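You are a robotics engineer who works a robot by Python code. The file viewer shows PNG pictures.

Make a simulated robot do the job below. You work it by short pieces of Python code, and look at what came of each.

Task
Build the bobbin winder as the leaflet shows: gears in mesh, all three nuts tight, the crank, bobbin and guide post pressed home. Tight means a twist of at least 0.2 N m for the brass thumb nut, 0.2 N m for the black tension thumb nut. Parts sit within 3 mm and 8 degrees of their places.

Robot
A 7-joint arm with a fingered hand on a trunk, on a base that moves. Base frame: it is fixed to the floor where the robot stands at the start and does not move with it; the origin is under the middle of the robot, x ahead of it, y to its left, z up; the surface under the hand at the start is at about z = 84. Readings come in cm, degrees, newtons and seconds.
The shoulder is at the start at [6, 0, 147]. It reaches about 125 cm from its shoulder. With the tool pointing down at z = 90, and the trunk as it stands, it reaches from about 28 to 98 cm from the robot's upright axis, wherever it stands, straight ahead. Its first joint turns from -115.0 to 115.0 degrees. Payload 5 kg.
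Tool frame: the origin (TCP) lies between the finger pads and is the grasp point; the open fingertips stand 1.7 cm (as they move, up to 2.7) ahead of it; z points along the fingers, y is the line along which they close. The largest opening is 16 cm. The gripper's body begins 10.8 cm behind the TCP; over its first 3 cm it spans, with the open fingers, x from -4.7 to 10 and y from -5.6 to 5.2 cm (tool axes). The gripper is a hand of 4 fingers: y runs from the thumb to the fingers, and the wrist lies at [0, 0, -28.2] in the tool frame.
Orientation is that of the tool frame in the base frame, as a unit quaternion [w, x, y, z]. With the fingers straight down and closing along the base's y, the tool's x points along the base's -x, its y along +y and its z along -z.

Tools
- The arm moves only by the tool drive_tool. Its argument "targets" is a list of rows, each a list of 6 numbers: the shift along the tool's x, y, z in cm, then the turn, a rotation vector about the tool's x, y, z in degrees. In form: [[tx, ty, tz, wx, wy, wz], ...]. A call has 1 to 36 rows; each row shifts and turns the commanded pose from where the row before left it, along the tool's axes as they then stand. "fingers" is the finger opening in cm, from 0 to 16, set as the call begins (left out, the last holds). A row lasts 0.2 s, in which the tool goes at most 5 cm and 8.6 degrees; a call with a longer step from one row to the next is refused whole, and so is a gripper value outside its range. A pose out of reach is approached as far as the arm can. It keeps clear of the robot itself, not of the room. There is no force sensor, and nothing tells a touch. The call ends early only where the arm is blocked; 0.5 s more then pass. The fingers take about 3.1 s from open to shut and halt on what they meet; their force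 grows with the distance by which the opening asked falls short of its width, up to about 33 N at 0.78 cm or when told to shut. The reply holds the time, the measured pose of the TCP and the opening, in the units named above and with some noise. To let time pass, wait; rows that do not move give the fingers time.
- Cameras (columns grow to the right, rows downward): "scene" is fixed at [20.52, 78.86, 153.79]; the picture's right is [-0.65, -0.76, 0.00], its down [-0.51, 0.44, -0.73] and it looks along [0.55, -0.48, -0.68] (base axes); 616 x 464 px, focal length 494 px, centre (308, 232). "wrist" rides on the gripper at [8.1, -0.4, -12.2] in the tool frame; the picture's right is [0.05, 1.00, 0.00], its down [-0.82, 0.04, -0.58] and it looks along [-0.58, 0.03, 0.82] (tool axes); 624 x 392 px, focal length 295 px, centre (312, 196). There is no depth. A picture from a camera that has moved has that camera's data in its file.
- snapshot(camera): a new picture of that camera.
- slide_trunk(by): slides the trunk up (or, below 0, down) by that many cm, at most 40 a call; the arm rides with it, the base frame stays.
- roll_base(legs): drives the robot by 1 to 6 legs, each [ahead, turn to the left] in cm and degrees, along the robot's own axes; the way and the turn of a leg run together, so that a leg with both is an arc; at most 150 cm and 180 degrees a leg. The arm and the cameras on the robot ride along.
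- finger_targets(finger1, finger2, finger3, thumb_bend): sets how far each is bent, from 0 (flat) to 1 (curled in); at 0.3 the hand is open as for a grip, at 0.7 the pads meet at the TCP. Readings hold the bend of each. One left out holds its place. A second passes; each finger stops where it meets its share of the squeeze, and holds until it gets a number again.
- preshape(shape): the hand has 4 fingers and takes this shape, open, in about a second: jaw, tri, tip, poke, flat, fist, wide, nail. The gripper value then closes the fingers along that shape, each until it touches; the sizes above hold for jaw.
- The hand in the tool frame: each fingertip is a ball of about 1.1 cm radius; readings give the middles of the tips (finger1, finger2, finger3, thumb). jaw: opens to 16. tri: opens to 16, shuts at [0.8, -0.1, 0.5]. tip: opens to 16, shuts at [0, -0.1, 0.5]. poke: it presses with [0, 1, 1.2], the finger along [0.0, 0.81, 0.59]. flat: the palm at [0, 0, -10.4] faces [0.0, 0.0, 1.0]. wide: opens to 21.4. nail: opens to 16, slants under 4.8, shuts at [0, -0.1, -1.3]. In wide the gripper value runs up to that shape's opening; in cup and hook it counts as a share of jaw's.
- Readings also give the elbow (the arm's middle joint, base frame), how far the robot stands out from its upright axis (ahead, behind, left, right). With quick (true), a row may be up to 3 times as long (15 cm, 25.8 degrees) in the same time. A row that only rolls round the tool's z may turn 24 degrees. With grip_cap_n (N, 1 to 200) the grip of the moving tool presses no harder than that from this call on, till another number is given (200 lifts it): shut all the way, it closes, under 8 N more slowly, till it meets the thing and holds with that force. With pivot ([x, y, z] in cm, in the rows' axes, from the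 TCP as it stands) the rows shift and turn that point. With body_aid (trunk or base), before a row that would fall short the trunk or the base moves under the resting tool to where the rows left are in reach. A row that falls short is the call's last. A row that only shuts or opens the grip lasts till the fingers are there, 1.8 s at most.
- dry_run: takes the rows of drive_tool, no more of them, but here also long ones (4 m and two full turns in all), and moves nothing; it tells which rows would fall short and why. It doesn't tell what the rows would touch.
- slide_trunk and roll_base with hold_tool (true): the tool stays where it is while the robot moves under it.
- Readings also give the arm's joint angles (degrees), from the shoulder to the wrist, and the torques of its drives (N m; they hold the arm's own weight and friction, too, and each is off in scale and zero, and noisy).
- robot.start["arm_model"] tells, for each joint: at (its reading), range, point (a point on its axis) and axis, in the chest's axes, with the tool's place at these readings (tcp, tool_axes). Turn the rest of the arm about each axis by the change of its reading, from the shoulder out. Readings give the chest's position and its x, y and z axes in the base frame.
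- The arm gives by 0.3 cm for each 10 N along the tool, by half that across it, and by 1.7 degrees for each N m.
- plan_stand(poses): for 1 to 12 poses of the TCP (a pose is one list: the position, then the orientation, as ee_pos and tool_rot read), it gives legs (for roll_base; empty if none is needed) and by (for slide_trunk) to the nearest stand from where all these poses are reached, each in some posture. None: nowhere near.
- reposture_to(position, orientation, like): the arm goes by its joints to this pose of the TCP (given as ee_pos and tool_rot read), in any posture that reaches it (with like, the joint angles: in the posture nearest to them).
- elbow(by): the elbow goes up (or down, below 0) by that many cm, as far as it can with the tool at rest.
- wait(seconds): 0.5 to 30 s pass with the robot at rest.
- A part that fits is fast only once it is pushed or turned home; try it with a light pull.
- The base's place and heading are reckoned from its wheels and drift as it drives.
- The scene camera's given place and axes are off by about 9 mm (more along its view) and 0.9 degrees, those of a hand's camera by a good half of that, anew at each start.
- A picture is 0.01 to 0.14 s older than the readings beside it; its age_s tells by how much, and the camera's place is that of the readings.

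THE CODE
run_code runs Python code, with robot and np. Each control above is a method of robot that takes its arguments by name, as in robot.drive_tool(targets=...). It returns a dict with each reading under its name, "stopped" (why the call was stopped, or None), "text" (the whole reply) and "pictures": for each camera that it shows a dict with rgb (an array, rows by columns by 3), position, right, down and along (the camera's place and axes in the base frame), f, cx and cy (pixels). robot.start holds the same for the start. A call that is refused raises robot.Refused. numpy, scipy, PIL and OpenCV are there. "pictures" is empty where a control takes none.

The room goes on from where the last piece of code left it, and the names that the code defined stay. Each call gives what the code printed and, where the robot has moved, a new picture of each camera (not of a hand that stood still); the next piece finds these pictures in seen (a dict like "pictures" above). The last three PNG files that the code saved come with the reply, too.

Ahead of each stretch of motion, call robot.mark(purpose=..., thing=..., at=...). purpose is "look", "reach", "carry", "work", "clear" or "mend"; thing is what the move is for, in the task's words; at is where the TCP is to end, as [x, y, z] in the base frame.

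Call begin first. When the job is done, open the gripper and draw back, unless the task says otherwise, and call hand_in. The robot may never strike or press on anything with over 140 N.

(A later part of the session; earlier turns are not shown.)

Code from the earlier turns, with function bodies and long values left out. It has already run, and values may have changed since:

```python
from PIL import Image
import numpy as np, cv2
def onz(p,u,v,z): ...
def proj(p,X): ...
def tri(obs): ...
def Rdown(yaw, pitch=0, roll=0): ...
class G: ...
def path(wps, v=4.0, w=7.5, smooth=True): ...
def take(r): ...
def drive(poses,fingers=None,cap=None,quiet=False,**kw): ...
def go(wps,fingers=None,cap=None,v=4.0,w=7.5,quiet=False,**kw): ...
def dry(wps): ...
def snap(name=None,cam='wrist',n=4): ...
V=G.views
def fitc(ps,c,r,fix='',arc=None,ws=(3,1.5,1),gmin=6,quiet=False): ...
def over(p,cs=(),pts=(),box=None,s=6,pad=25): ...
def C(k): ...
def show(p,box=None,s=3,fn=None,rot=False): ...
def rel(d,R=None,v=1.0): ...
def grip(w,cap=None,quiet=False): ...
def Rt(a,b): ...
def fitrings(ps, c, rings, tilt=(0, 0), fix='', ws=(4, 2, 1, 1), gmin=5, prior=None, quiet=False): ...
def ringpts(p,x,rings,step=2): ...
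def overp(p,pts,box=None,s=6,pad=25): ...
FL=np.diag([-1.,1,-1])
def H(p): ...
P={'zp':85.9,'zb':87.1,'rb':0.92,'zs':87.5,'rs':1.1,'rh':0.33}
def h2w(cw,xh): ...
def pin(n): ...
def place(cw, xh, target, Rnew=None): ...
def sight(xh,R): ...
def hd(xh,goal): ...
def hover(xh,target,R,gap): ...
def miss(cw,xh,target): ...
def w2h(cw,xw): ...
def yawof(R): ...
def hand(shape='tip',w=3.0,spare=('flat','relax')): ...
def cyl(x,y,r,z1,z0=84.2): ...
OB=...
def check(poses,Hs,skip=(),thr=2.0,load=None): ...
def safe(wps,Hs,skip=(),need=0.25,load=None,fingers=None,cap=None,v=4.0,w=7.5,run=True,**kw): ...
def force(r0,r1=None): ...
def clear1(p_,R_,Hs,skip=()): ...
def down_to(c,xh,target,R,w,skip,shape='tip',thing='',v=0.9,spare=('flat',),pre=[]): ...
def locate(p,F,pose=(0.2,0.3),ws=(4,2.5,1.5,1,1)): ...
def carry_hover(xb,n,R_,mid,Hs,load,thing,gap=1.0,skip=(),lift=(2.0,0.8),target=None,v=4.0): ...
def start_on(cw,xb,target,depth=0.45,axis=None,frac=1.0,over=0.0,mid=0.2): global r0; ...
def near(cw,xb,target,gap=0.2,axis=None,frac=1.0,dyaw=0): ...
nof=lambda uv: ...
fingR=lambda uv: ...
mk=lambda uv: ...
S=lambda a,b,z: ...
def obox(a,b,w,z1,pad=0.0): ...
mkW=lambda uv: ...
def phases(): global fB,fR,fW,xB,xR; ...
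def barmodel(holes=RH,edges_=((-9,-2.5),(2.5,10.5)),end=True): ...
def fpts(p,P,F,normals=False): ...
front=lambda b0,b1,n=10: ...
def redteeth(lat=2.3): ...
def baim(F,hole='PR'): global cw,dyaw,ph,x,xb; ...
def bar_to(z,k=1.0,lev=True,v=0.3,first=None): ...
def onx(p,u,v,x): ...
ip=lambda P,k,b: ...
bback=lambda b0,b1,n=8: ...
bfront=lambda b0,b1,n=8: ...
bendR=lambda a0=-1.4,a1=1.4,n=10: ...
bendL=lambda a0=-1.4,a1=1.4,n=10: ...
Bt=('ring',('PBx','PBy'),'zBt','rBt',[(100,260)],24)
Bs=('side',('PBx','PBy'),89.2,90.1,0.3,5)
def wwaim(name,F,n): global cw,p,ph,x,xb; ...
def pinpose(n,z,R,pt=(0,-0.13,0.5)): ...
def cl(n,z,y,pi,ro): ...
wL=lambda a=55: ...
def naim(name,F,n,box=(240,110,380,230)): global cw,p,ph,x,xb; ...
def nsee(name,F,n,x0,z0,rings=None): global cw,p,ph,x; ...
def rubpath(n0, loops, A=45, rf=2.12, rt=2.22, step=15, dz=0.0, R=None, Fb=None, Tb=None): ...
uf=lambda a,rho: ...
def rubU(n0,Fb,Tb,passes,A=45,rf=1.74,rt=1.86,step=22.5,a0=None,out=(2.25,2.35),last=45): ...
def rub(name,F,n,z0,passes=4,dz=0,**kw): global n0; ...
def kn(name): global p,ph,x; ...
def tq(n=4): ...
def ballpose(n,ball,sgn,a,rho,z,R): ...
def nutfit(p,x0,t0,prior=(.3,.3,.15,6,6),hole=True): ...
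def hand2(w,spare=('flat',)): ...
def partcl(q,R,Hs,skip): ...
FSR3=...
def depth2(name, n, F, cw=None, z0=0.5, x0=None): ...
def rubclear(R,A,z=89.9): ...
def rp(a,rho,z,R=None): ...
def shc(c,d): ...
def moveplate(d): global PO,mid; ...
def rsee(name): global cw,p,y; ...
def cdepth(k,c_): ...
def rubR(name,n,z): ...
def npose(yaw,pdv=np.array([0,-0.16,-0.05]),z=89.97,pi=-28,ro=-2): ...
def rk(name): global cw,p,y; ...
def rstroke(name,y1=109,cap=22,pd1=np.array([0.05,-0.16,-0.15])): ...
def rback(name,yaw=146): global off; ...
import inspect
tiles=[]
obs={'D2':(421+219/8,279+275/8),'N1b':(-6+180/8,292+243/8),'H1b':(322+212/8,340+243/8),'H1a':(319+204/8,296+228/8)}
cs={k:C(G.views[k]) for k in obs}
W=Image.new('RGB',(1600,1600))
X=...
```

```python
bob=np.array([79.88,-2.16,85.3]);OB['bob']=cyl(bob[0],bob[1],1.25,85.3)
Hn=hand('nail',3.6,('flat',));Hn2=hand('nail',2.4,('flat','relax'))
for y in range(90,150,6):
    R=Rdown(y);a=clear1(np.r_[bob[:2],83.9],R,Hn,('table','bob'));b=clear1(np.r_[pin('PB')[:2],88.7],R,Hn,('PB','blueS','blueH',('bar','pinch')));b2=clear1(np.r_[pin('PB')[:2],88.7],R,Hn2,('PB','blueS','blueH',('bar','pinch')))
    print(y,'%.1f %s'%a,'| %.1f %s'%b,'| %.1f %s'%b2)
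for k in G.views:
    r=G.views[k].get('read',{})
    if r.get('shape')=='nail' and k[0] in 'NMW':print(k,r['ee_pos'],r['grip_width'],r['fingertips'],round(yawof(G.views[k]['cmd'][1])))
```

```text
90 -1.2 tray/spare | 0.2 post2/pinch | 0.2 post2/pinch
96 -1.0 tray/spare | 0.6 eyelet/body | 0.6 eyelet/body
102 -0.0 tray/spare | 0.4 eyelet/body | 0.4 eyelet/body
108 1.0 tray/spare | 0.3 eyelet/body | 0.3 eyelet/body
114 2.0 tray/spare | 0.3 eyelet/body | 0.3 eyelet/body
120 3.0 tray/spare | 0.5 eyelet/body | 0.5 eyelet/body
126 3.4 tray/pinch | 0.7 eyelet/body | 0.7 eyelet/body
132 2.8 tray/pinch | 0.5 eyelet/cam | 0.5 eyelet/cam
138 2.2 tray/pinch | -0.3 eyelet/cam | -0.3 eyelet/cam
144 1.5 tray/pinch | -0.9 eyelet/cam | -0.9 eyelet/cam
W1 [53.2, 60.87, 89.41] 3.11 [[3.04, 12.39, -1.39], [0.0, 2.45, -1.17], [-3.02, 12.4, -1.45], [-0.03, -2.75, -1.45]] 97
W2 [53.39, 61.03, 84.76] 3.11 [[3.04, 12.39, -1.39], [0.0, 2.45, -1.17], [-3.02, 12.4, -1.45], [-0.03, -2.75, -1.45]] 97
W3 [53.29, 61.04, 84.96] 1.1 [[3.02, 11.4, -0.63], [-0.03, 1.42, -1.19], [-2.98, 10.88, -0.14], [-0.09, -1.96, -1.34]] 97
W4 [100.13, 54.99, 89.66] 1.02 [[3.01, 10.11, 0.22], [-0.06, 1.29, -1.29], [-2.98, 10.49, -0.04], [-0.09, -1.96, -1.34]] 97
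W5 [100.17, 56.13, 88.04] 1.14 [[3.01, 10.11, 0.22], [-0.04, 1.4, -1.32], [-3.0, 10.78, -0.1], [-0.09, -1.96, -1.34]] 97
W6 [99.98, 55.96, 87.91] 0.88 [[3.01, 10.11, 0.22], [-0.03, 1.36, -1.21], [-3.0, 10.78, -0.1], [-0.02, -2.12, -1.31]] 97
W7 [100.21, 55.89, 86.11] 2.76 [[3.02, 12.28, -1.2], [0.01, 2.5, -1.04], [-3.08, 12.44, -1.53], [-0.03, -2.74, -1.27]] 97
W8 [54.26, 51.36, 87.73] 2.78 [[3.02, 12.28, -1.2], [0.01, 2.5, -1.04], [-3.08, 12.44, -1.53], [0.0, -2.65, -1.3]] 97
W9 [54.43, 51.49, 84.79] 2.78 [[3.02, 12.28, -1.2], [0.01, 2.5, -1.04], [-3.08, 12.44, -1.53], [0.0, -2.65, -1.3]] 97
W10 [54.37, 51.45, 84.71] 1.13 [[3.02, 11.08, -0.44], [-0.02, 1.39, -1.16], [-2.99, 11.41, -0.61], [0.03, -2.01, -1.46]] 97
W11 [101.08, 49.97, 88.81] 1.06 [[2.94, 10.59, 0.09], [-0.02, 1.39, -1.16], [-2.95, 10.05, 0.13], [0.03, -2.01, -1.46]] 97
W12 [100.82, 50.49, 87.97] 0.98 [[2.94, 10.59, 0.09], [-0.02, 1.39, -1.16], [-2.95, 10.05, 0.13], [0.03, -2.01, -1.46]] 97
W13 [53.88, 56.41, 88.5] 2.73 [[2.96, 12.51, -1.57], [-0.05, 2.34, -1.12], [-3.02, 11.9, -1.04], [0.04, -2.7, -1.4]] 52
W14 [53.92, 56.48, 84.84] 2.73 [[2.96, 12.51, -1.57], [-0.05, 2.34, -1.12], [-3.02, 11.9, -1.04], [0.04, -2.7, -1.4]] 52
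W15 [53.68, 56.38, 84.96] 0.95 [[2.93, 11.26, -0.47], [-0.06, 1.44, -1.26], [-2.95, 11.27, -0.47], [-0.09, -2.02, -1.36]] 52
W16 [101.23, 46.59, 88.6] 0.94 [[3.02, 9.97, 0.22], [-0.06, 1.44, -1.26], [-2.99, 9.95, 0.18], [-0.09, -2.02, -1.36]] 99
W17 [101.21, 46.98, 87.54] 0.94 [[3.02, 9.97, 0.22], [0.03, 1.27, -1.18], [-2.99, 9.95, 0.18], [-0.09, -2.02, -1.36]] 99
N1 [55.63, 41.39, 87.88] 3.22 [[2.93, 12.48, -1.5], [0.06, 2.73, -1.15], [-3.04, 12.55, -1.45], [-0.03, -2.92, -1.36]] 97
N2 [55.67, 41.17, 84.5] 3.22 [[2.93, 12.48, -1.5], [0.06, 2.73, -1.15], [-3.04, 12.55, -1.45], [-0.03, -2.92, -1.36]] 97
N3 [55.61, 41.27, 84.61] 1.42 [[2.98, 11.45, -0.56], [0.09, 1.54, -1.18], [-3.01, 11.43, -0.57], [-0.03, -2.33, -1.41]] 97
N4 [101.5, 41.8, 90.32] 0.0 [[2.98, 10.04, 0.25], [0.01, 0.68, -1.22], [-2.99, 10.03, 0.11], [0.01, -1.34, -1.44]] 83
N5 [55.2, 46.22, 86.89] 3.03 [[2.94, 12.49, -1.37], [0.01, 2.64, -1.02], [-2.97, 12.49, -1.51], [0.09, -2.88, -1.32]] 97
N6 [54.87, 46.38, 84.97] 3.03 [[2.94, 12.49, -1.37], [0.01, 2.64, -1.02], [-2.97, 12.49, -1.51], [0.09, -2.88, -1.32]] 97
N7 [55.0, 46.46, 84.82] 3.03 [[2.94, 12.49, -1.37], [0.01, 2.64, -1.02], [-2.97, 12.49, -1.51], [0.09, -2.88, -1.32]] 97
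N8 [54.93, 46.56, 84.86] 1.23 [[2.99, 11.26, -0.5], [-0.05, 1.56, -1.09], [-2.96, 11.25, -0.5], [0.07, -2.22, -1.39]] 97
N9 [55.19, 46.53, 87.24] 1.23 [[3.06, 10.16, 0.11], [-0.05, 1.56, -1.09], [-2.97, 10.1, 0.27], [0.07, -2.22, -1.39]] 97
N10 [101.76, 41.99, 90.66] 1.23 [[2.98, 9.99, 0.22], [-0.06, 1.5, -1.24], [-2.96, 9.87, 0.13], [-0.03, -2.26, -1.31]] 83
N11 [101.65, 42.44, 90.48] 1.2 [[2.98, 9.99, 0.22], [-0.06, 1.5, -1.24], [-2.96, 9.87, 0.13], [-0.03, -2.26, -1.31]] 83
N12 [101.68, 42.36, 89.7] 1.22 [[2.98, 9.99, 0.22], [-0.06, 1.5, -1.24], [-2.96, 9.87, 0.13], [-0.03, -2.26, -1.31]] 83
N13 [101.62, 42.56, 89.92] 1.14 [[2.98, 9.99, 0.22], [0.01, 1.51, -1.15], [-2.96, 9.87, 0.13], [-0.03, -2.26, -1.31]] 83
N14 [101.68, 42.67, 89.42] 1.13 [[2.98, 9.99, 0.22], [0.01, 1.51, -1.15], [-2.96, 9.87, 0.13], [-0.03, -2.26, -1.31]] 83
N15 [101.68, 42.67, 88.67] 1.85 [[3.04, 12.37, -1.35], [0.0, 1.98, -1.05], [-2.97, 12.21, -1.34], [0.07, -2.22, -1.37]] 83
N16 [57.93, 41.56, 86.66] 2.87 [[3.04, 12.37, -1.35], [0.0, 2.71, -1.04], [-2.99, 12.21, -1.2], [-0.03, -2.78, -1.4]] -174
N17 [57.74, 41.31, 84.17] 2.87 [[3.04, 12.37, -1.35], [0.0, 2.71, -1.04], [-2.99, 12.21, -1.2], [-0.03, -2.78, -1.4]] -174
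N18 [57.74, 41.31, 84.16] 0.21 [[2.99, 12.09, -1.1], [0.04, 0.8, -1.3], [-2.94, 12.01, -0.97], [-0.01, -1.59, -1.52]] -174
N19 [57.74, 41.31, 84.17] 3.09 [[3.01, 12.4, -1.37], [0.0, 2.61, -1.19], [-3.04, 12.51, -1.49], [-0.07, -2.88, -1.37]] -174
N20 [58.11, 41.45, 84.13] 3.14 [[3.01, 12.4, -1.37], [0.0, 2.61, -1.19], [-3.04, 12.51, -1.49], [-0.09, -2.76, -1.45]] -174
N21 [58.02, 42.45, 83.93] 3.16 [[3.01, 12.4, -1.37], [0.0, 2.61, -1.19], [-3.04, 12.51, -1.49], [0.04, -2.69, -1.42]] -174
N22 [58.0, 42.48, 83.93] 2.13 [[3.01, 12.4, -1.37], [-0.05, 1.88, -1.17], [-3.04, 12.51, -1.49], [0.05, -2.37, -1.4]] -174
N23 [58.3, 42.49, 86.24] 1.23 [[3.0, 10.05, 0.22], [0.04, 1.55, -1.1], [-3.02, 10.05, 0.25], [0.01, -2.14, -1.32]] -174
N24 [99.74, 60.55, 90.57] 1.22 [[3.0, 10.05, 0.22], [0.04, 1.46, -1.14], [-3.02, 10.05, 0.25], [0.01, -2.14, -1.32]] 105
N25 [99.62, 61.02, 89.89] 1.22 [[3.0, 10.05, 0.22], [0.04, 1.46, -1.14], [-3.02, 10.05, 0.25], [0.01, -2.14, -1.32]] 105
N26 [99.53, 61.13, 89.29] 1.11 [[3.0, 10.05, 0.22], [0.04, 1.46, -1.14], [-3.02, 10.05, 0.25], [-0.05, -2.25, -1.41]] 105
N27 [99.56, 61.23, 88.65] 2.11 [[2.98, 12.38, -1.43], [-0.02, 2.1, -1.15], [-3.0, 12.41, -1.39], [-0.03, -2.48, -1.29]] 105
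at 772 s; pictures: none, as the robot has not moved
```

```python
for pi,ro in[(0,0),(-4,0),(-4,2),(-4,-2),(-6,0)]:
  for y in (114,120,126):
    R=Rdown(y,pi,ro);a=clear1(np.r_[bob[:2],83.9],R,Hn,('table','bob'));b=clear1(np.r_[pin('PB')[:2],88.7],R,Hn2,('PB','blueS','blueH',('bar','pinch')))
    print(pi,ro,y,'%.1f %s'%a,'| %.1f %s'%b)
RB=Rdown(120,-4,0)
def sightw(R,xh=(0,-0.27,0.9)): return sight(np.array(xh),R)
hb=np.r_[bob[:2],83.9]+[0,0,9]-2.0*np.r_[sightw(RB)[:2],0];print(hb)
W1=[rel([0,0,1.2],v=0.8),rel([-0.8,0,3.6],v=1.6),(G.p+[-7,-1.5,6.5],Rdown(118,-14,-1),3.5),(np.array([84.,22,98]),RB),(hb,RB,3.0)]
ps=path(W1);check(ps,hand2(3.1,('flat','relax')),skip=(),thr=3)
print(clear1(hb,RB,hand('tip',16,('flat',))))
dry(W1+[(np.r_[bob[:2],83.9],RB)]);
```

```text
0 0 114 2.0 tray/spare | 0.3 eyelet/body
0 0 120 3.0 tray/spare | 0.5 eyelet/body
0 0 126 3.4 tray/pinch | 0.7 eyelet/body
-4 0 114 1.7 tray/spare | 1.2 eyelet/body
-4 0 120 2.7 tray/spare | 1.2 blueG/pinch
-4 0 126 3.2 tray/pinch | 0.8 eyelet/cam
-4 2 114 1.7 tray/spare | 0.9 eyelet/body
-4 2 120 2.7 tray/spare | 1.1 eyelet/cam
-4 2 126 3.2 tray/pinch | 0.4 eyelet/cam
-4 -2 114 1.6 tray/spare | 1.1 blueG/pinch
-4 -2 120 2.6 tray/spare | 1.1 blueG/pinch
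-4 -2 126 3.2 tray/pinch | 1.1 blueG/pinch
-6 0 114 1.5 tray/spare | 1.2 blueG/pinch
-6 0 120 2.5 tray/spare | 1.2 whiteG/pinch
-6 0 126 3.1 tray/pinch | 0.6 eyelet/cam
[80.5  -3.24 92.9 ]
clear: nutR/pinch -0.1@0, bar/pinch 0.6@0, wwR/pinch 0.7@0, SR/pinch 0.9@0, post2/pinch 1.2@0, spR/pinch 1.6@0, sleeve/pinch 2.1@0, eyelet/body 2.2@0, blueS/pinch 2.5@0, blueG/pinch 2.6@0, post2/body 2.7@0, blueH/pinch 2.8@0, eyelet/pinch 2.8@2, plate/pinch 2.9@0 of 22
(np.float64(7.000974379896076), 'table/pinch')
every row is in reach
fingertips at the last pose, as now bent (base frame): [[73.3, -9.4, 83.8], [78.7, -2.8, 83.5], [70.2, -4.3, 83.3], [81.8, -1.0, 83.7]]
at 772 s; pictures: scene, wrist
```

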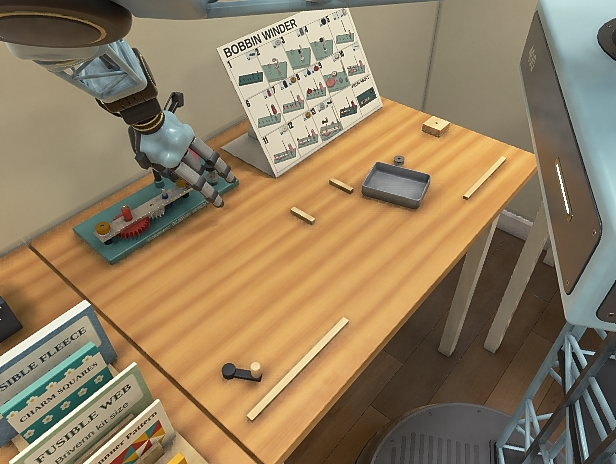

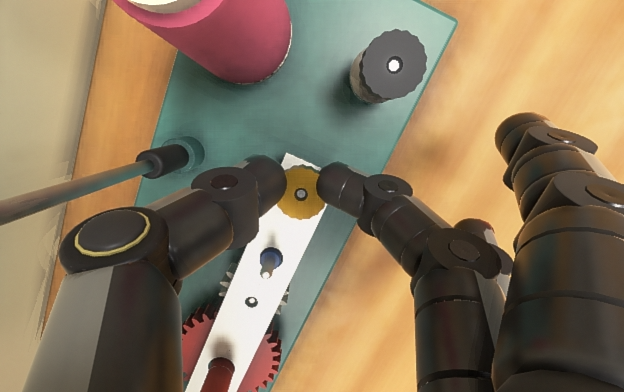

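```python
robot.mark(purpose='clear',thing='right brass thumb nut',at=(G.p+[-0.8,0,3.6]).round(1).tolist())
drive([(G.p.copy(),G.R.copy())],fingers=3.3,quiet=True);print(G.last['joint torques'][6],G.last['grip_width'])
RB=Rdown(119,-4,0);hb=np.r_[bob[:2],83.9]+[0,0,7.5]-2.0*np.r_[sightw(RB)[:2],0]
W1=[rel([0,0,1.2],v=0.8),rel([-0.8,0,3.6],v=1.6),(G.p+[-7,-1.5,6.5],Rdown(118,-14,-1),3.5),(np.array([84.,20,97]),RB),(hb,RB,3.0)]
robot.mark(purpose='reach',thing='bobbin',at=hb.round(1).tolist())
safe(W1,hand2(3.3,('flat','relax')),skip=('nutR',))
r=robot.preshape(shape='nail');take(r);print(r['fingertips'],r['grip_width'])
p=snap('Bo1');c=C(p);print(proj(c,bob))
t=fitc(c,bob,0.32,fix='z',ws=(6,3,1.5,1))
over(c,[t,np.r_[t[:3],1.25],np.r_[t[:2],84.2,1.25]],s=10).save('a.png')
```

```text
0.07 3.23
clear: bar/pinch 0.6@0, wwR/pinch 0.8@0, SR/pinch 1.0@0, post2/pinch 1.2@0, spR/pinch 1.7@0 of 22
t 778.0 tcp [80.62 -3.25 91.55] dev [0.14 0.   0.15] rot [ 0.03  0.08 -0.22] ee-dev [0.18 0.23 0.12] grip 3.32 
[[2.96, 12.54, -1.48], [-0.07, 8.9, 0.77], [-3.06, 12.08, -1.06], [0.05, -8.78, 0.59]] 15.95
[309.12 159.1 ]
c [79.917, -2.197, 85.3] r 0.342 med 0.05 n 72
at 779 s; pictures: scene, wrist, a.png
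```

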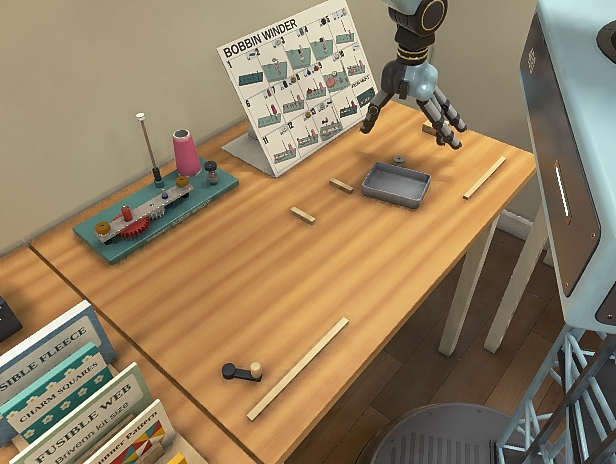

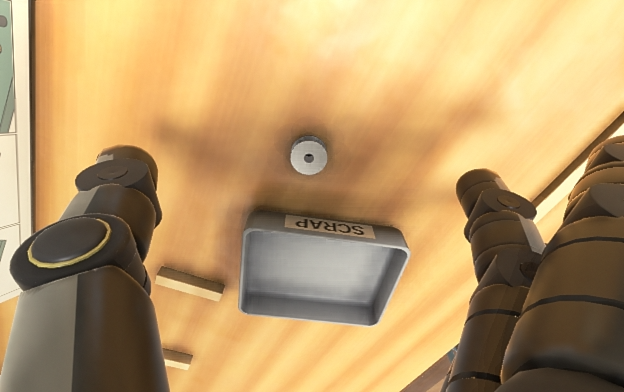

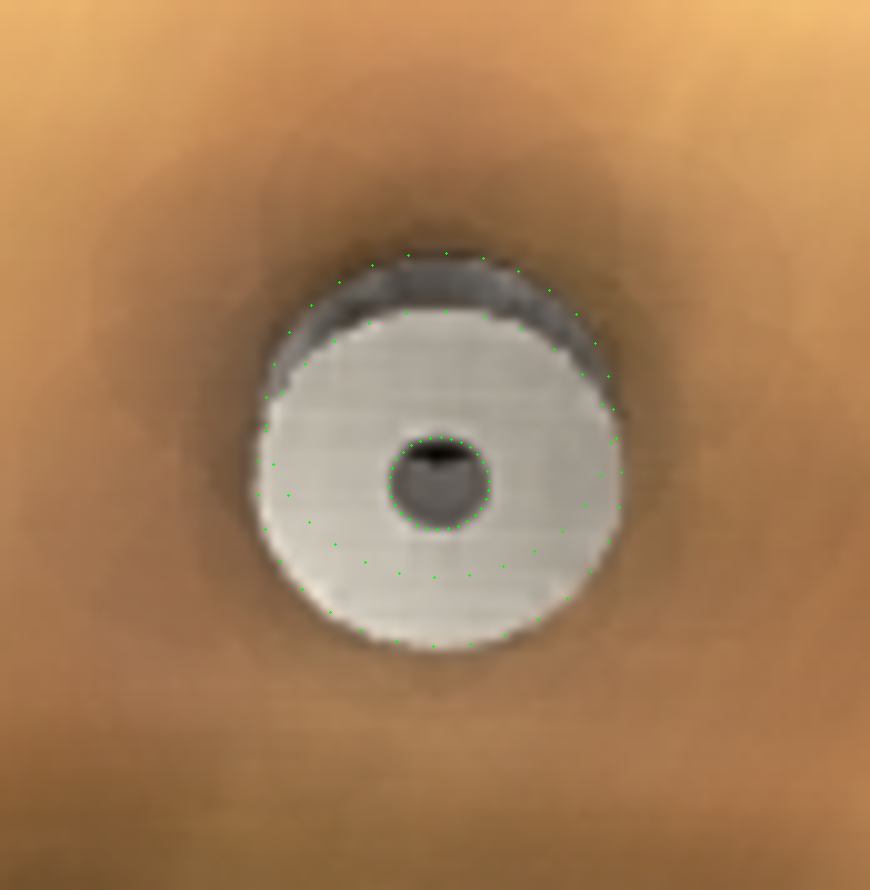

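```python
bob=np.r_[t[:2],85.3];OB['bob']=cyl(bob[0],bob[1],1.25,85.3)
xh=np.array([0,-0.27,0.85]);tg=np.r_[bob[:2],84.75]
pn,Rn=place(c,xh,tg,RB);print(pn)
robot.mark(purpose='reach',thing='bobbin',at=pn.round(1).tolist())
s_=sightw(RB);h1=pn-np.r_[s_[:2]*0.8,0]+[0,0,3.6]
ps=path([(h1,RB,0.42)]);print(len(ps));check(ps,hand('tip',8,('flat',)))
drive(ps,fingers=3.5)
p=snap('Bo2');c=C(p);t=fitc(c,bob,0.335,fix='z',ws=(4,2,1.5,1));print(G.last['fingertips'])
t2=fitc([C(V['Bo1']) if 'Bo1' in V else C(G.views['Bo1']),c],t[:3],0.335,ws=(2,1.5,1))
over(c,[t,np.r_[t[:3],1.25],np.r_[t[:2],84.2,1.25]],s=10,pad=40).save('a.png')
```

```text
[79.53 -2.4  83.79]
12
clear: table/pinch 1.5@11 of 12
t 781.9 tcp [79.99 -2.71 87.43] dev [0.22 0.13 0.04] rot [-0.03  0.17 -0.22] ee-dev [0.22 0.13 0.19] grip 3.59 
c [80.01, -2.214, 85.3] r 0.343 med 0.08 n 72
[[3.02, 12.36, -1.5], [-0.01, 2.7, -1.21], [-2.98, 12.22, -1.18], [-0.04, -3.44, -1.36]]
c [79.84, -1.93, 84.67] r 0.356 med 0.29 n 144
at 782 s; pictures: scene, wrist, a.png
```

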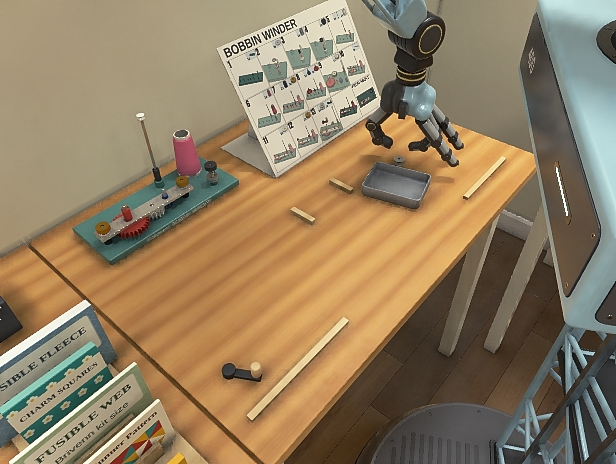

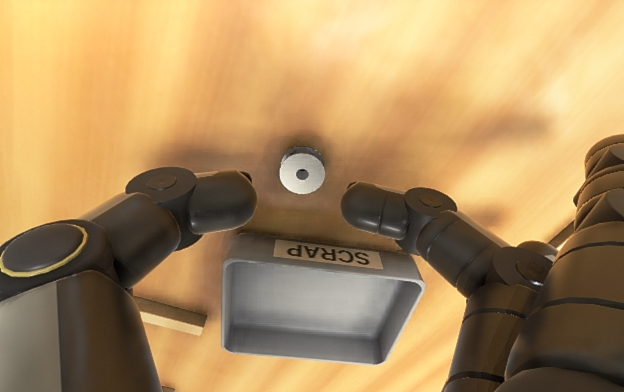

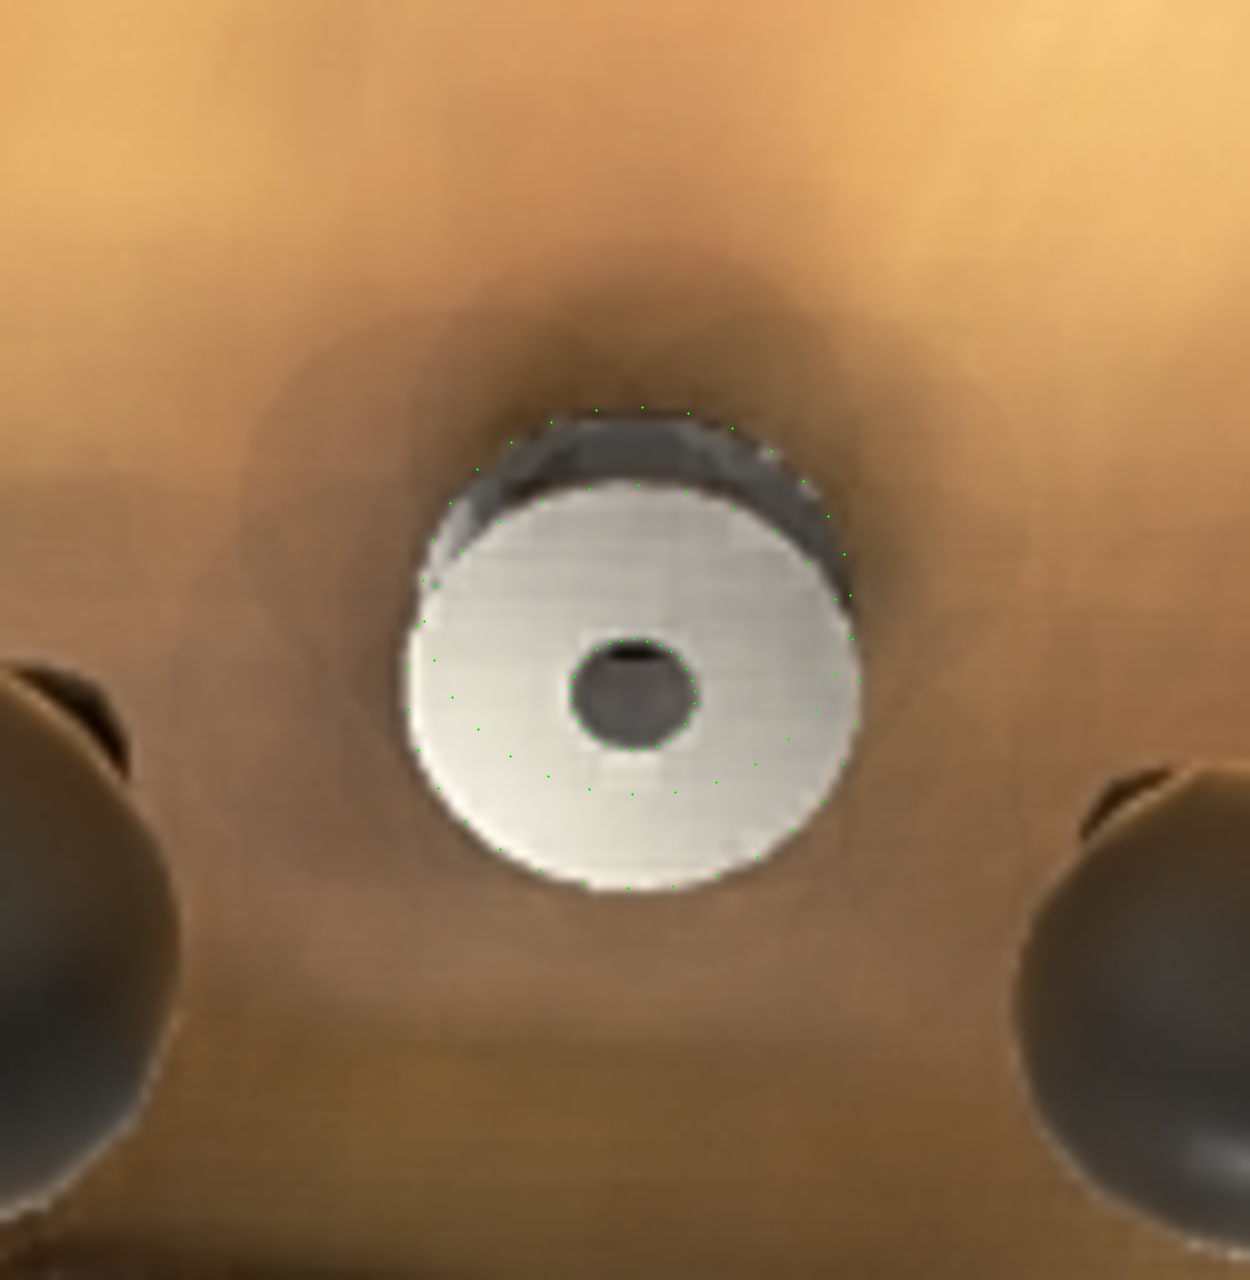

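```python
bob=np.r_[t[:2],85.3];xh=np.array([0,-0.3,0.8]);tg=np.r_[bob[:2],84.75]
pn,Rn=place(c,xh,tg,RB);print(pn);r0=G.last
safe([(pn+[0,0,1.4],Rn,1.0),(pn+[0,0,0.3],Rn,0.6),(pn,Rn,0.3)],hand('nail',3.5,('flat',)),skip=('table',),need=0.1)
print(force(r0),G.last['fingertips'])
p=snap('Bo3');c=C(p);t=fitc(c,bob,0.342,fix='z',ws=(4,2,1.5,1));print('in hand',w2h(c,t[:3]),'tcp',h2w(c,[0,0,0]))
over(c,[t,np.r_[t[:3],1.25],np.r_[t[:2],84.2,1.25]],s=8,pad=50).save('a.png')
```

```text
[79.55 -2.54 83.91]
clear: bob/pinch 0.0@6 of 7
Traceback (most recent call last):
  File "code313", line 3, in <module>
    safe([(pn+[0,0,1.4],Rn,1.0),(pn+[0,0,0.3],Rn,0.6),(pn,Rn,0.3)],hand('nail',3.5,('flat',)),skip=('table',),need=0.1)
    ~~~~^^^^^^^^^^^^^^^^^^^^^^^^^^^^^^^^^^^^^^^^^^^^^^^^^^^^^^^^^^^^^^^^^^^^^^^^^^^^^^^^^^^^^^^^^^^^^^^^^^^^^^^^^^^^^^^
  File "code66", line 59, in safe
    if m_<need: raise RuntimeError('too close: %.2f'%m_)
                ^^^^^^^^^^^^^^^^^^^^^^^^^^^^^^^^^^^^^^^^
RuntimeError: too close: 0.02
at 782 s; pictures: none, as the robot has not moved
```

```python
safe([(pn+[0,0,1.4],Rn,1.0),(pn+[0,0,0.3],Rn,0.6),(pn,Rn,0.3)],hand('nail',3.5,('flat',)),skip=('table','bob'),need=0.1)
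print(force(r0),G.last['fingertips'])
p=snap('Bo3');c=C(p);t=fitc(c,bob,0.342,fix='z',ws=(4,2,1.5,1));print('in hand',w2h(c,t[:3]),'tcp',h2w(c,[0,0,0]))
over(c,[t,np.r_[t[:3],1.25],np.r_[t[:2],84.2,1.25]],s=8,pad=50).save('a.png')
```

```text
clear: all > 2.0 of 7
t 783.8 tcp [79.71 -2.42 83.96] dev [0.16 0.11 0.05] rot [-0.07  0.18 -0.24] ee-dev [ 0.1   0.19 -0.01] grip 3.53 
[-1.   0.5  0.8] [[3.02, 12.36, -1.5], [0.01, 2.75, -1.24], [-3.0, 12.38, -1.57], [0.01, -3.02, -1.33]]
c [79.999, -2.132, 85.3] r 0.344 med 0.09 n 72
in hand [ 0.03 -0.39  1.35] tcp [79.71 -2.42 83.96]
at 784 s; pictures: scene, wrist, a.png
```

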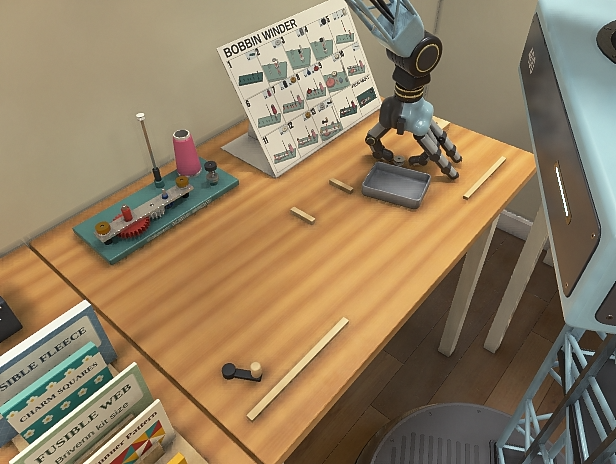

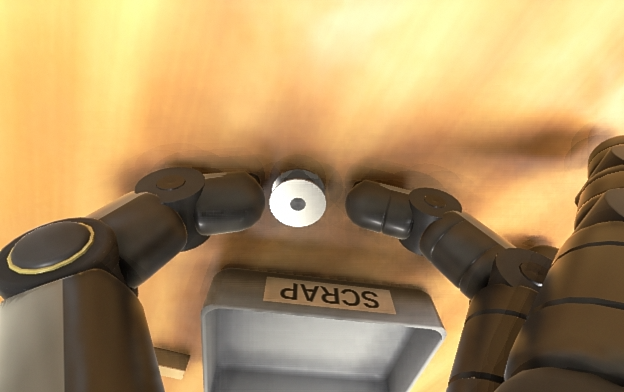

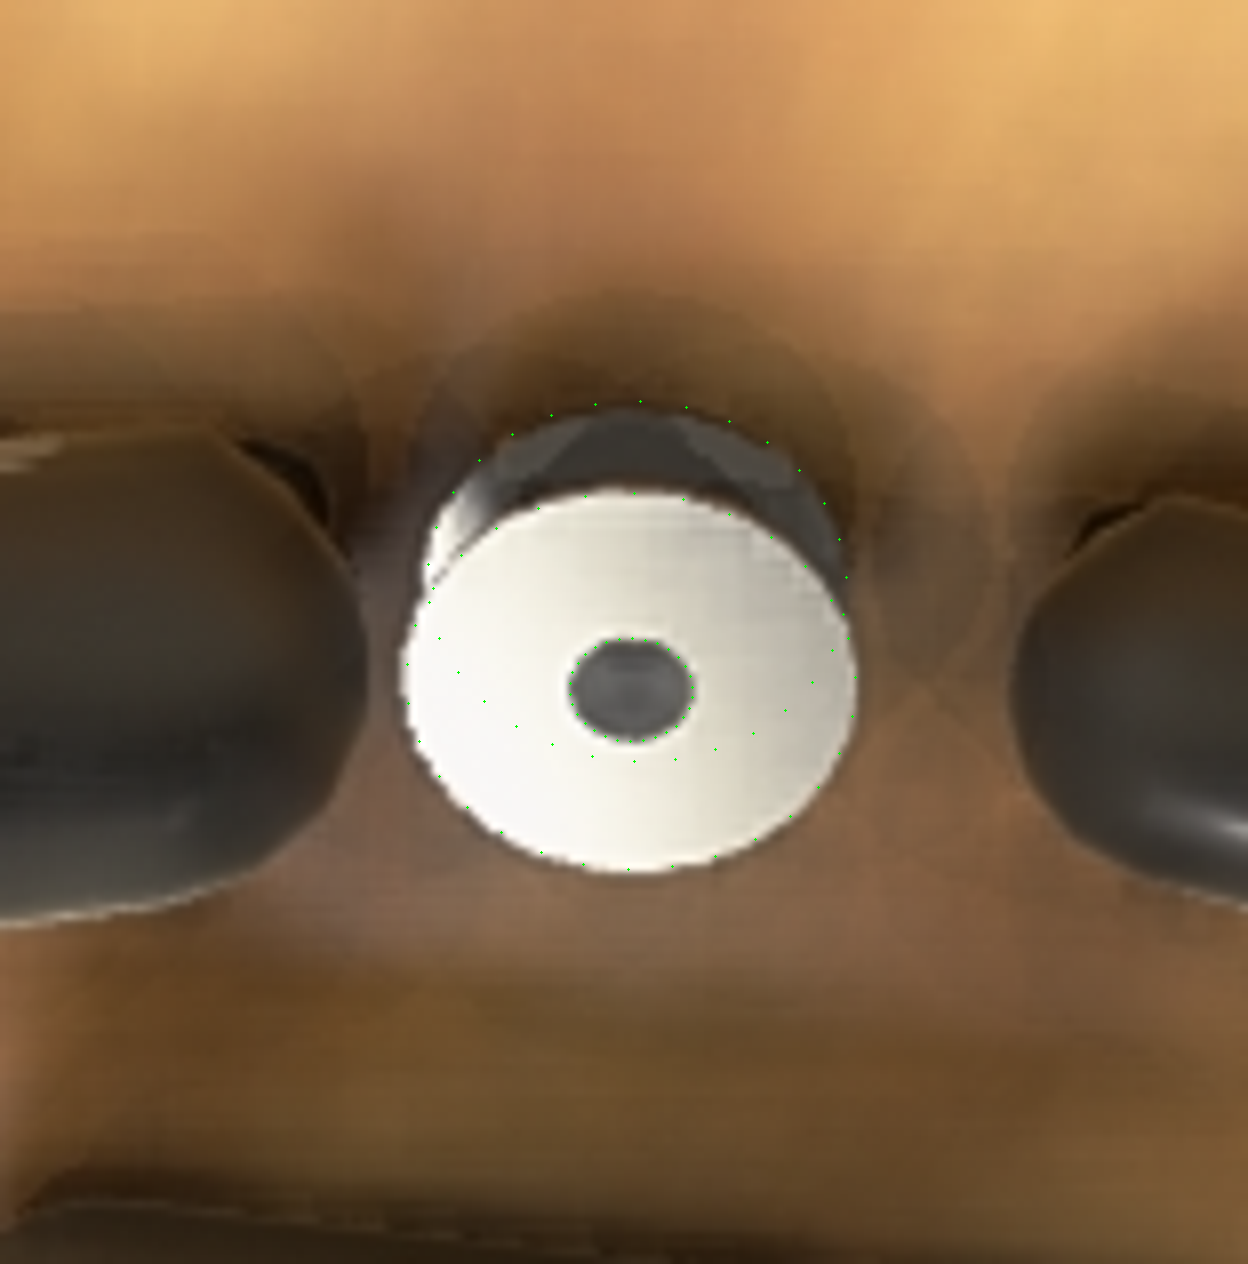

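```python
d=G.R@FL@np.array([0.0,-0.12,0])+[0,0,-0.17]
go([rel(d,v=0.11)],quiet=True);print(force(r0),G.mp)
grip(0,cap=5);p=snap('Bo4');show(p,box=(230,140,380,260),s=8,fn='a.png')
robot.mark(purpose='carry',thing='bobbin',at=(G.p+[0,0,2.4]).round(1).tolist())
go([rel([0,0,2.4],v=0.8)]);print(G.last['fingertips'])
p=snap('Bo5');show(p,box=(230,140,380,260),s=8,fn='b.png')
```

```text
[ 0.3  1.1 -2.1] [79.68 -2.3  83.87]
t 785.5 tcp [79.75 -2.46 83.86] dev [0.1  0.02 0.12] rot [-0.02  0.23 -0.18] ee-dev [0.14 0.21 0.11] grip 2.31 
tips [0.0, 2.14, -1.21] [0.0, -2.44, -1.45]
t 787.2 tcp [79.72 -2.26 86.25] dev [0.06 0.22 0.11] rot [-0.06  0.11 -0.16] ee-dev [0.02 0.19 0.13] grip 1.96 
[[2.99, 9.97, 0.27], [0.05, 1.86, -1.28], [-2.88, 10.37, -0.04], [0.05, -2.37, -1.35]]
at 787 s; pictures: scene, wrist, a.png, b.png
```

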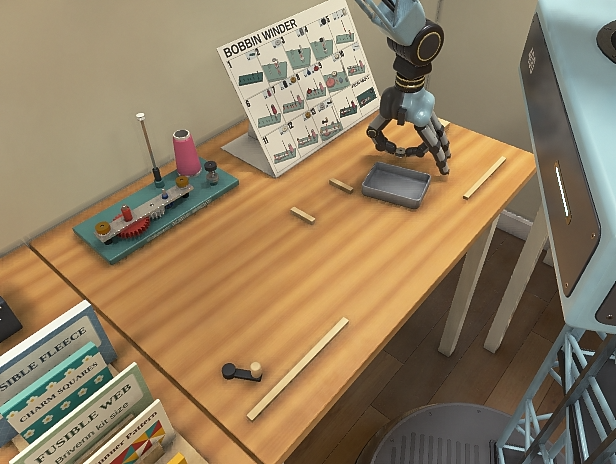

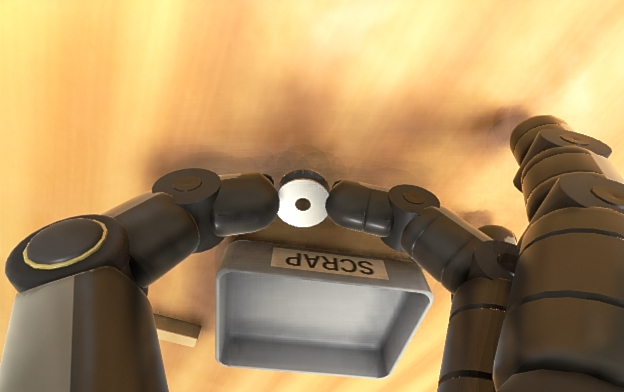

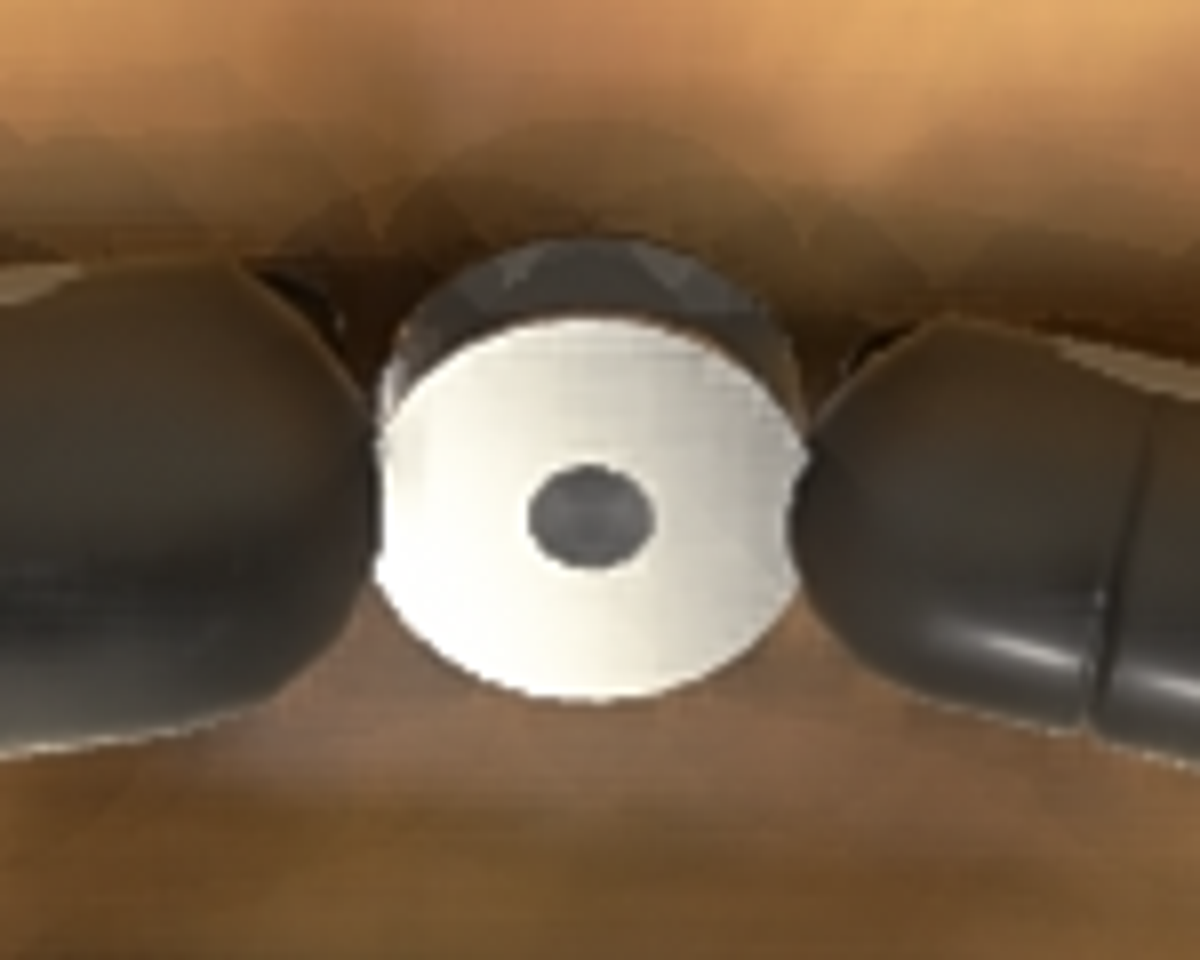

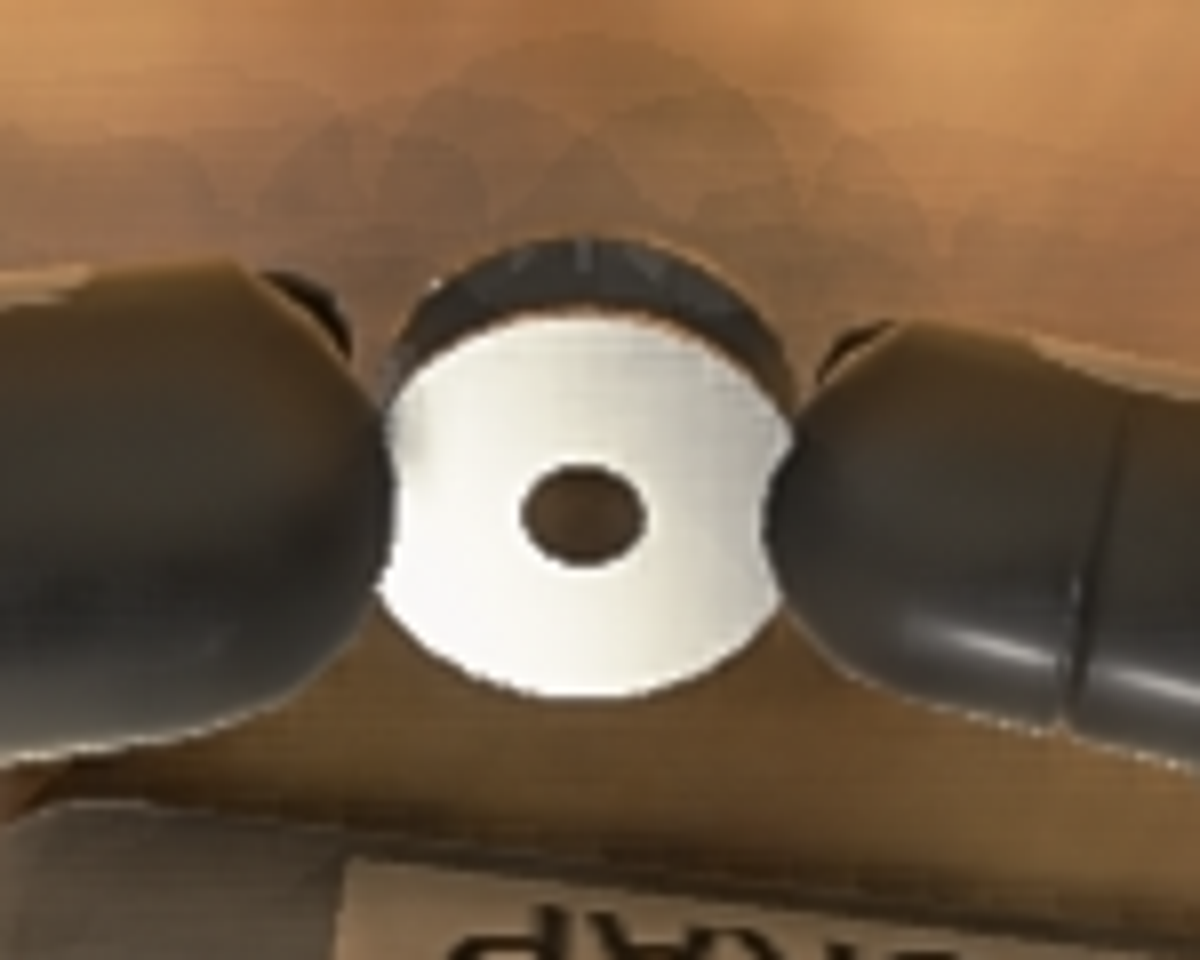

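```python
BOh=[(0,0.343,None),(0,1.26,[(-50,50),(130,230)]),(-1.05,1.25,[(-45,45)])]
for k in('Bo3','Bo4','Bo5'):
    ph=H(G.views[k]);x=fitrings(ph,[0,-0.3,1.42],BOh,tilt=(0,0),prior=(.3,.3,.15,8,8),ws=(4,2,1,1));print(k,'axis',(G.R@FL@Rt(*x[3:])[:,2]).round(3))
overp(ph,ringpts(ph,x,BOh),s=12).save('a.png')
print('blue shaft',P['hBx'],P['hBy'],P['zBt'],pin('PB'));print(Bt,Bs);print(FSR3 is not None,len(FSR3));print([f if f[0]!='pts' else 'pts' for f in FSR3])
```

```text
c [0.11, -0.387, 1.238] tilt [-0.6, -5.7] med 0.11 n 102
Bo3 axis [ 0.01 -0.03  1.  ]
c [0.063, -0.124, 1.315] tilt [-0.4, -5.6] med 0.11 n 102
Bo4 axis [ 0.01 -0.03  1.  ]
c [0.088, -0.161, 1.258] tilt [-0.2, -6.6] med 0.17 n 102
Bo5 axis [ 0.02 -0.04  1.  ]
blue shaft 101.40654304067773 47.05125152078378 90.49338391359797 [101.45  47.13  88.05]
('ring', ('PBx', 'PBy'), 'zBt', 'rBt', [(100, 260)], 24) ('side', ('PBx', 'PBy'), 89.2, 90.1, 0.3, 5)
True 11
[('ring', ('Tx', 'Ty'), 'zn', 'rnh', None, 24), ('ring', ('Tx', 'Ty'), 'zn', 1.295, [(-100, 100), (140, 220)], 36), ('line', <function <lambda>.<locals>.<lambda> at 0x7fa5b4df8720>, <function <lambda>.<locals>.<lambda> at 0x7fa5b4c71260>, 4), ('line', <function <lambda>.<locals>.<lambda> at 0x7fa5b4c711c0>, <function <lambda>.<locals>.<lambda> at 0x7fa5b4c713a0>, 4), ('line', <function <lambda>.<locals>.<lambda> at 0x7fa5b4c71300>, <function <lambda>.<locals>.<lambda> at 0x7fa5b4c714e0>, 8), ('line', <function <lambda>.<locals>.<lambda> at 0x7fa5b4c71800>, <function <lambda>.<locals>.<lambda> at 0x7fa5b4c71620>, 8), ('line', <function <lambda>.<locals>.<lambda> at 0x7fa5b4c71580>, <function <lambda>.<locals>.<lambda> at 0x7fa5b4c71760>, 6), ('line', <function <lambda>.<locals>.<lambda> at 0x7fa5b4c716c0>, <function <lambda>.<locals>.<lambda> at 0x7fa5b4c718a0>,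 8), ('line', <function <lambda>.<locals>.<lambda> at 0x7fa5b4c71b20>, <function <lambda>.<locals>.<lambda> at 0x7fa5b4c71bc0>, 8), ('line', <function <lambda>.<locals>.<lambda> at 0x7fa5b4c719e0>, <function <lambda>.<locals>.<lambda> at 0x7fa5b4c71a80>, 12), ('line', <function <lambda>.<locals>.<lambda> at 0x7fa5b4c71e40>, <function <lambda>.<locals>.<lambda> at 0x7fa5b4c71940>, 8)]
at 787 s; pictures: a.png
```

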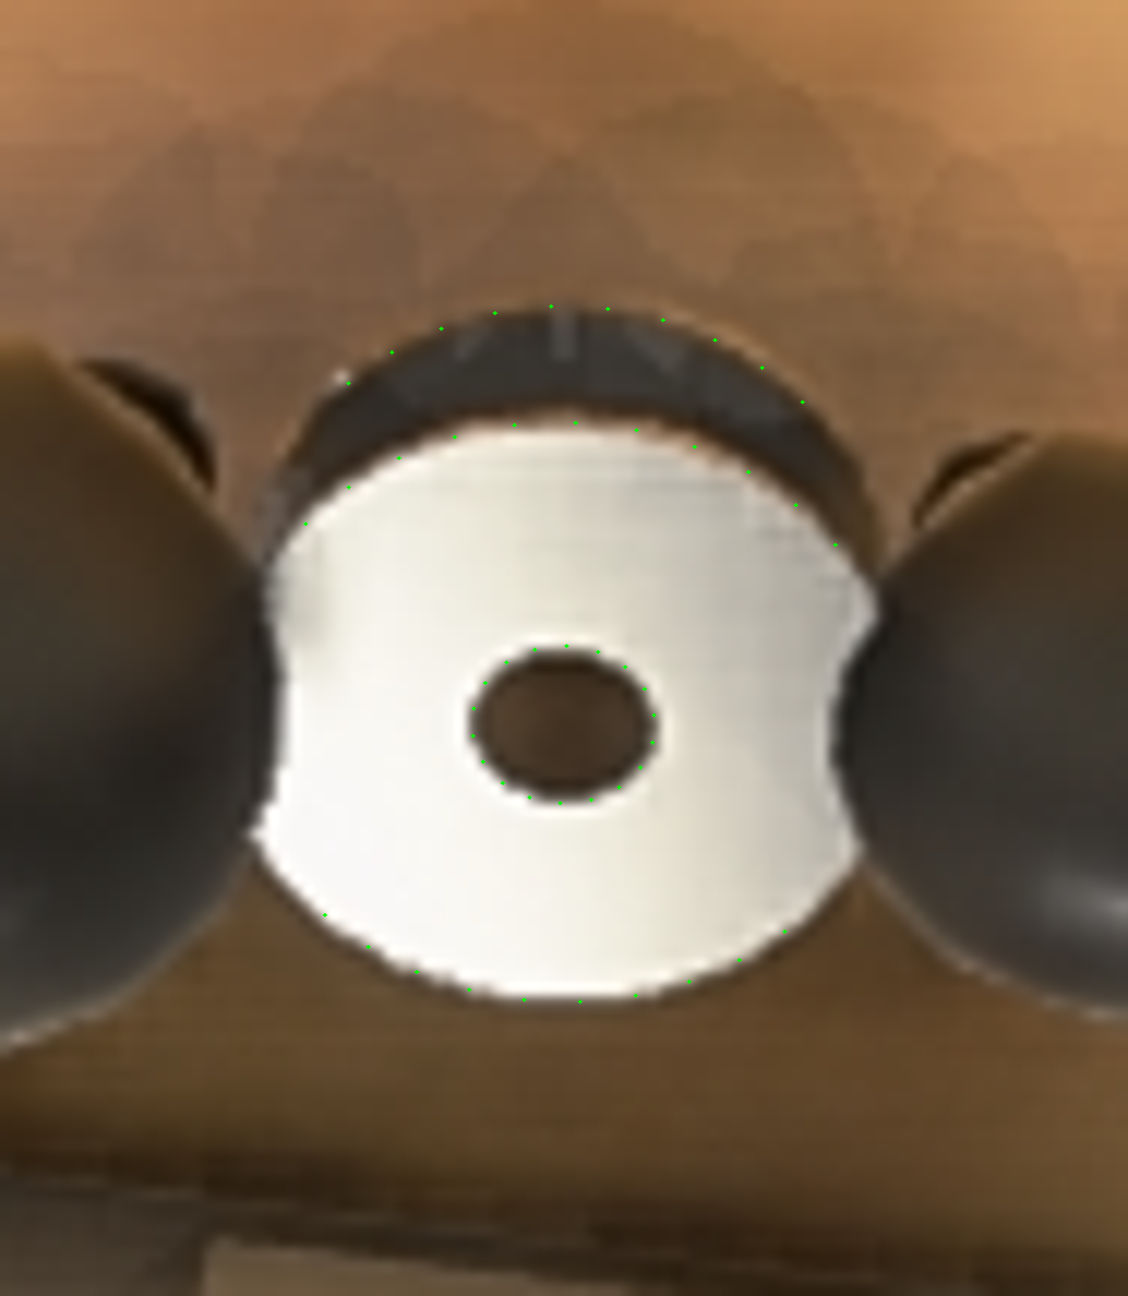

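```python
del OB['bob']
BOh=[(0,0.343,None),(0,1.26,[(-50,50),(130,230)]),(-1.0,1.25,[(-45,45)])]
x=fitrings(ph,x[:3],BOh,tilt=x[3:],prior=(.3,.3,.15,8,8),ws=(2,1,1));xb=x[:3]-1.0*Rt(*x[3:])[:,2]
TB=np.r_[pin('PB')[:2],90.5];hB=hover(xb,TB,RB,0.7);print(hB,G.pdev)
LD=[(0,-0.16,-0.7,1.35)]
Hc_=hand('nail',2.0,('flat','relax'))
W1=[rel([1.5,0,3.0],v=1.5),(np.array([86.5,8,90.5]),RB,3.0),(np.array([90.5,36,91.0]),RB,3.5)]
W2=[(np.array([96,43.5,92.8]),RB,2.5),(hB+[0,0,1.0],RB,1.5),(hB,RB,0.5)]
check(path(W1+W2),Hc_,skip=('table',),load=LD,thr=3)
robot.mark(purpose='carry',thing='bobbin',at=hB.round(1).tolist())
safe(W1,Hc_,skip=('table',),load=LD);print(G.last['fingertips'])
p=snap('Bo6');ph=H(p);x=fitrings(ph,x[:3],BOh,tilt=x[3:],prior=(.3,.3,.3,8,8),ws=(4,2,1,1))
overp(ph,ringpts(ph,x,BOh),s=12).save('a.png')
```

```text
c [0.035, -0.162, 1.33] tilt [-0.1, -5.7] med 0.14 n 102
[101.64  46.75  90.86] [-0.05 -0.2   0.02]
clear: blueS/load -0.3@26, eyelet/body 0.8@26, tray/spare 0.9@5, blueS/pinch 1.2@26, blueH/load 1.3@26, post2/body 1.3@26, bar/load 1.7@26, nutR/load 2.0@26, eyelet/cam 2.0@26, nutR/pinch 2.1@26, PB/load 2.2@26, blueH/pinch 2.3@26, bar/pinch 2.4@26, blueG/load 2.5@26, post2/cam 2.5@26, whiteG/load 2.7@26, wwR/load 2.9@26, SR/load 2.9@26 of 27
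clear: tray/spare 1.0@5 of 17
t 791.0 tcp [90.66 36.05 90.77] dev [ 0.16  0.05 -0.23] rot [-0.12  0.13 -0.42] ee-dev [ 0.18  0.14 -0.19] grip 1.96 
[[2.99, 9.97, 0.27], [0.05, 1.86, -1.28], [-3.08, 10.13, 0.21], [0.05, -2.37, -1.35]]
c [-0.004, -0.174, 1.36] tilt [0.4, -5.8] med 0.15 n 102
at 791 s; pictures: scene, wrist, a.png
```

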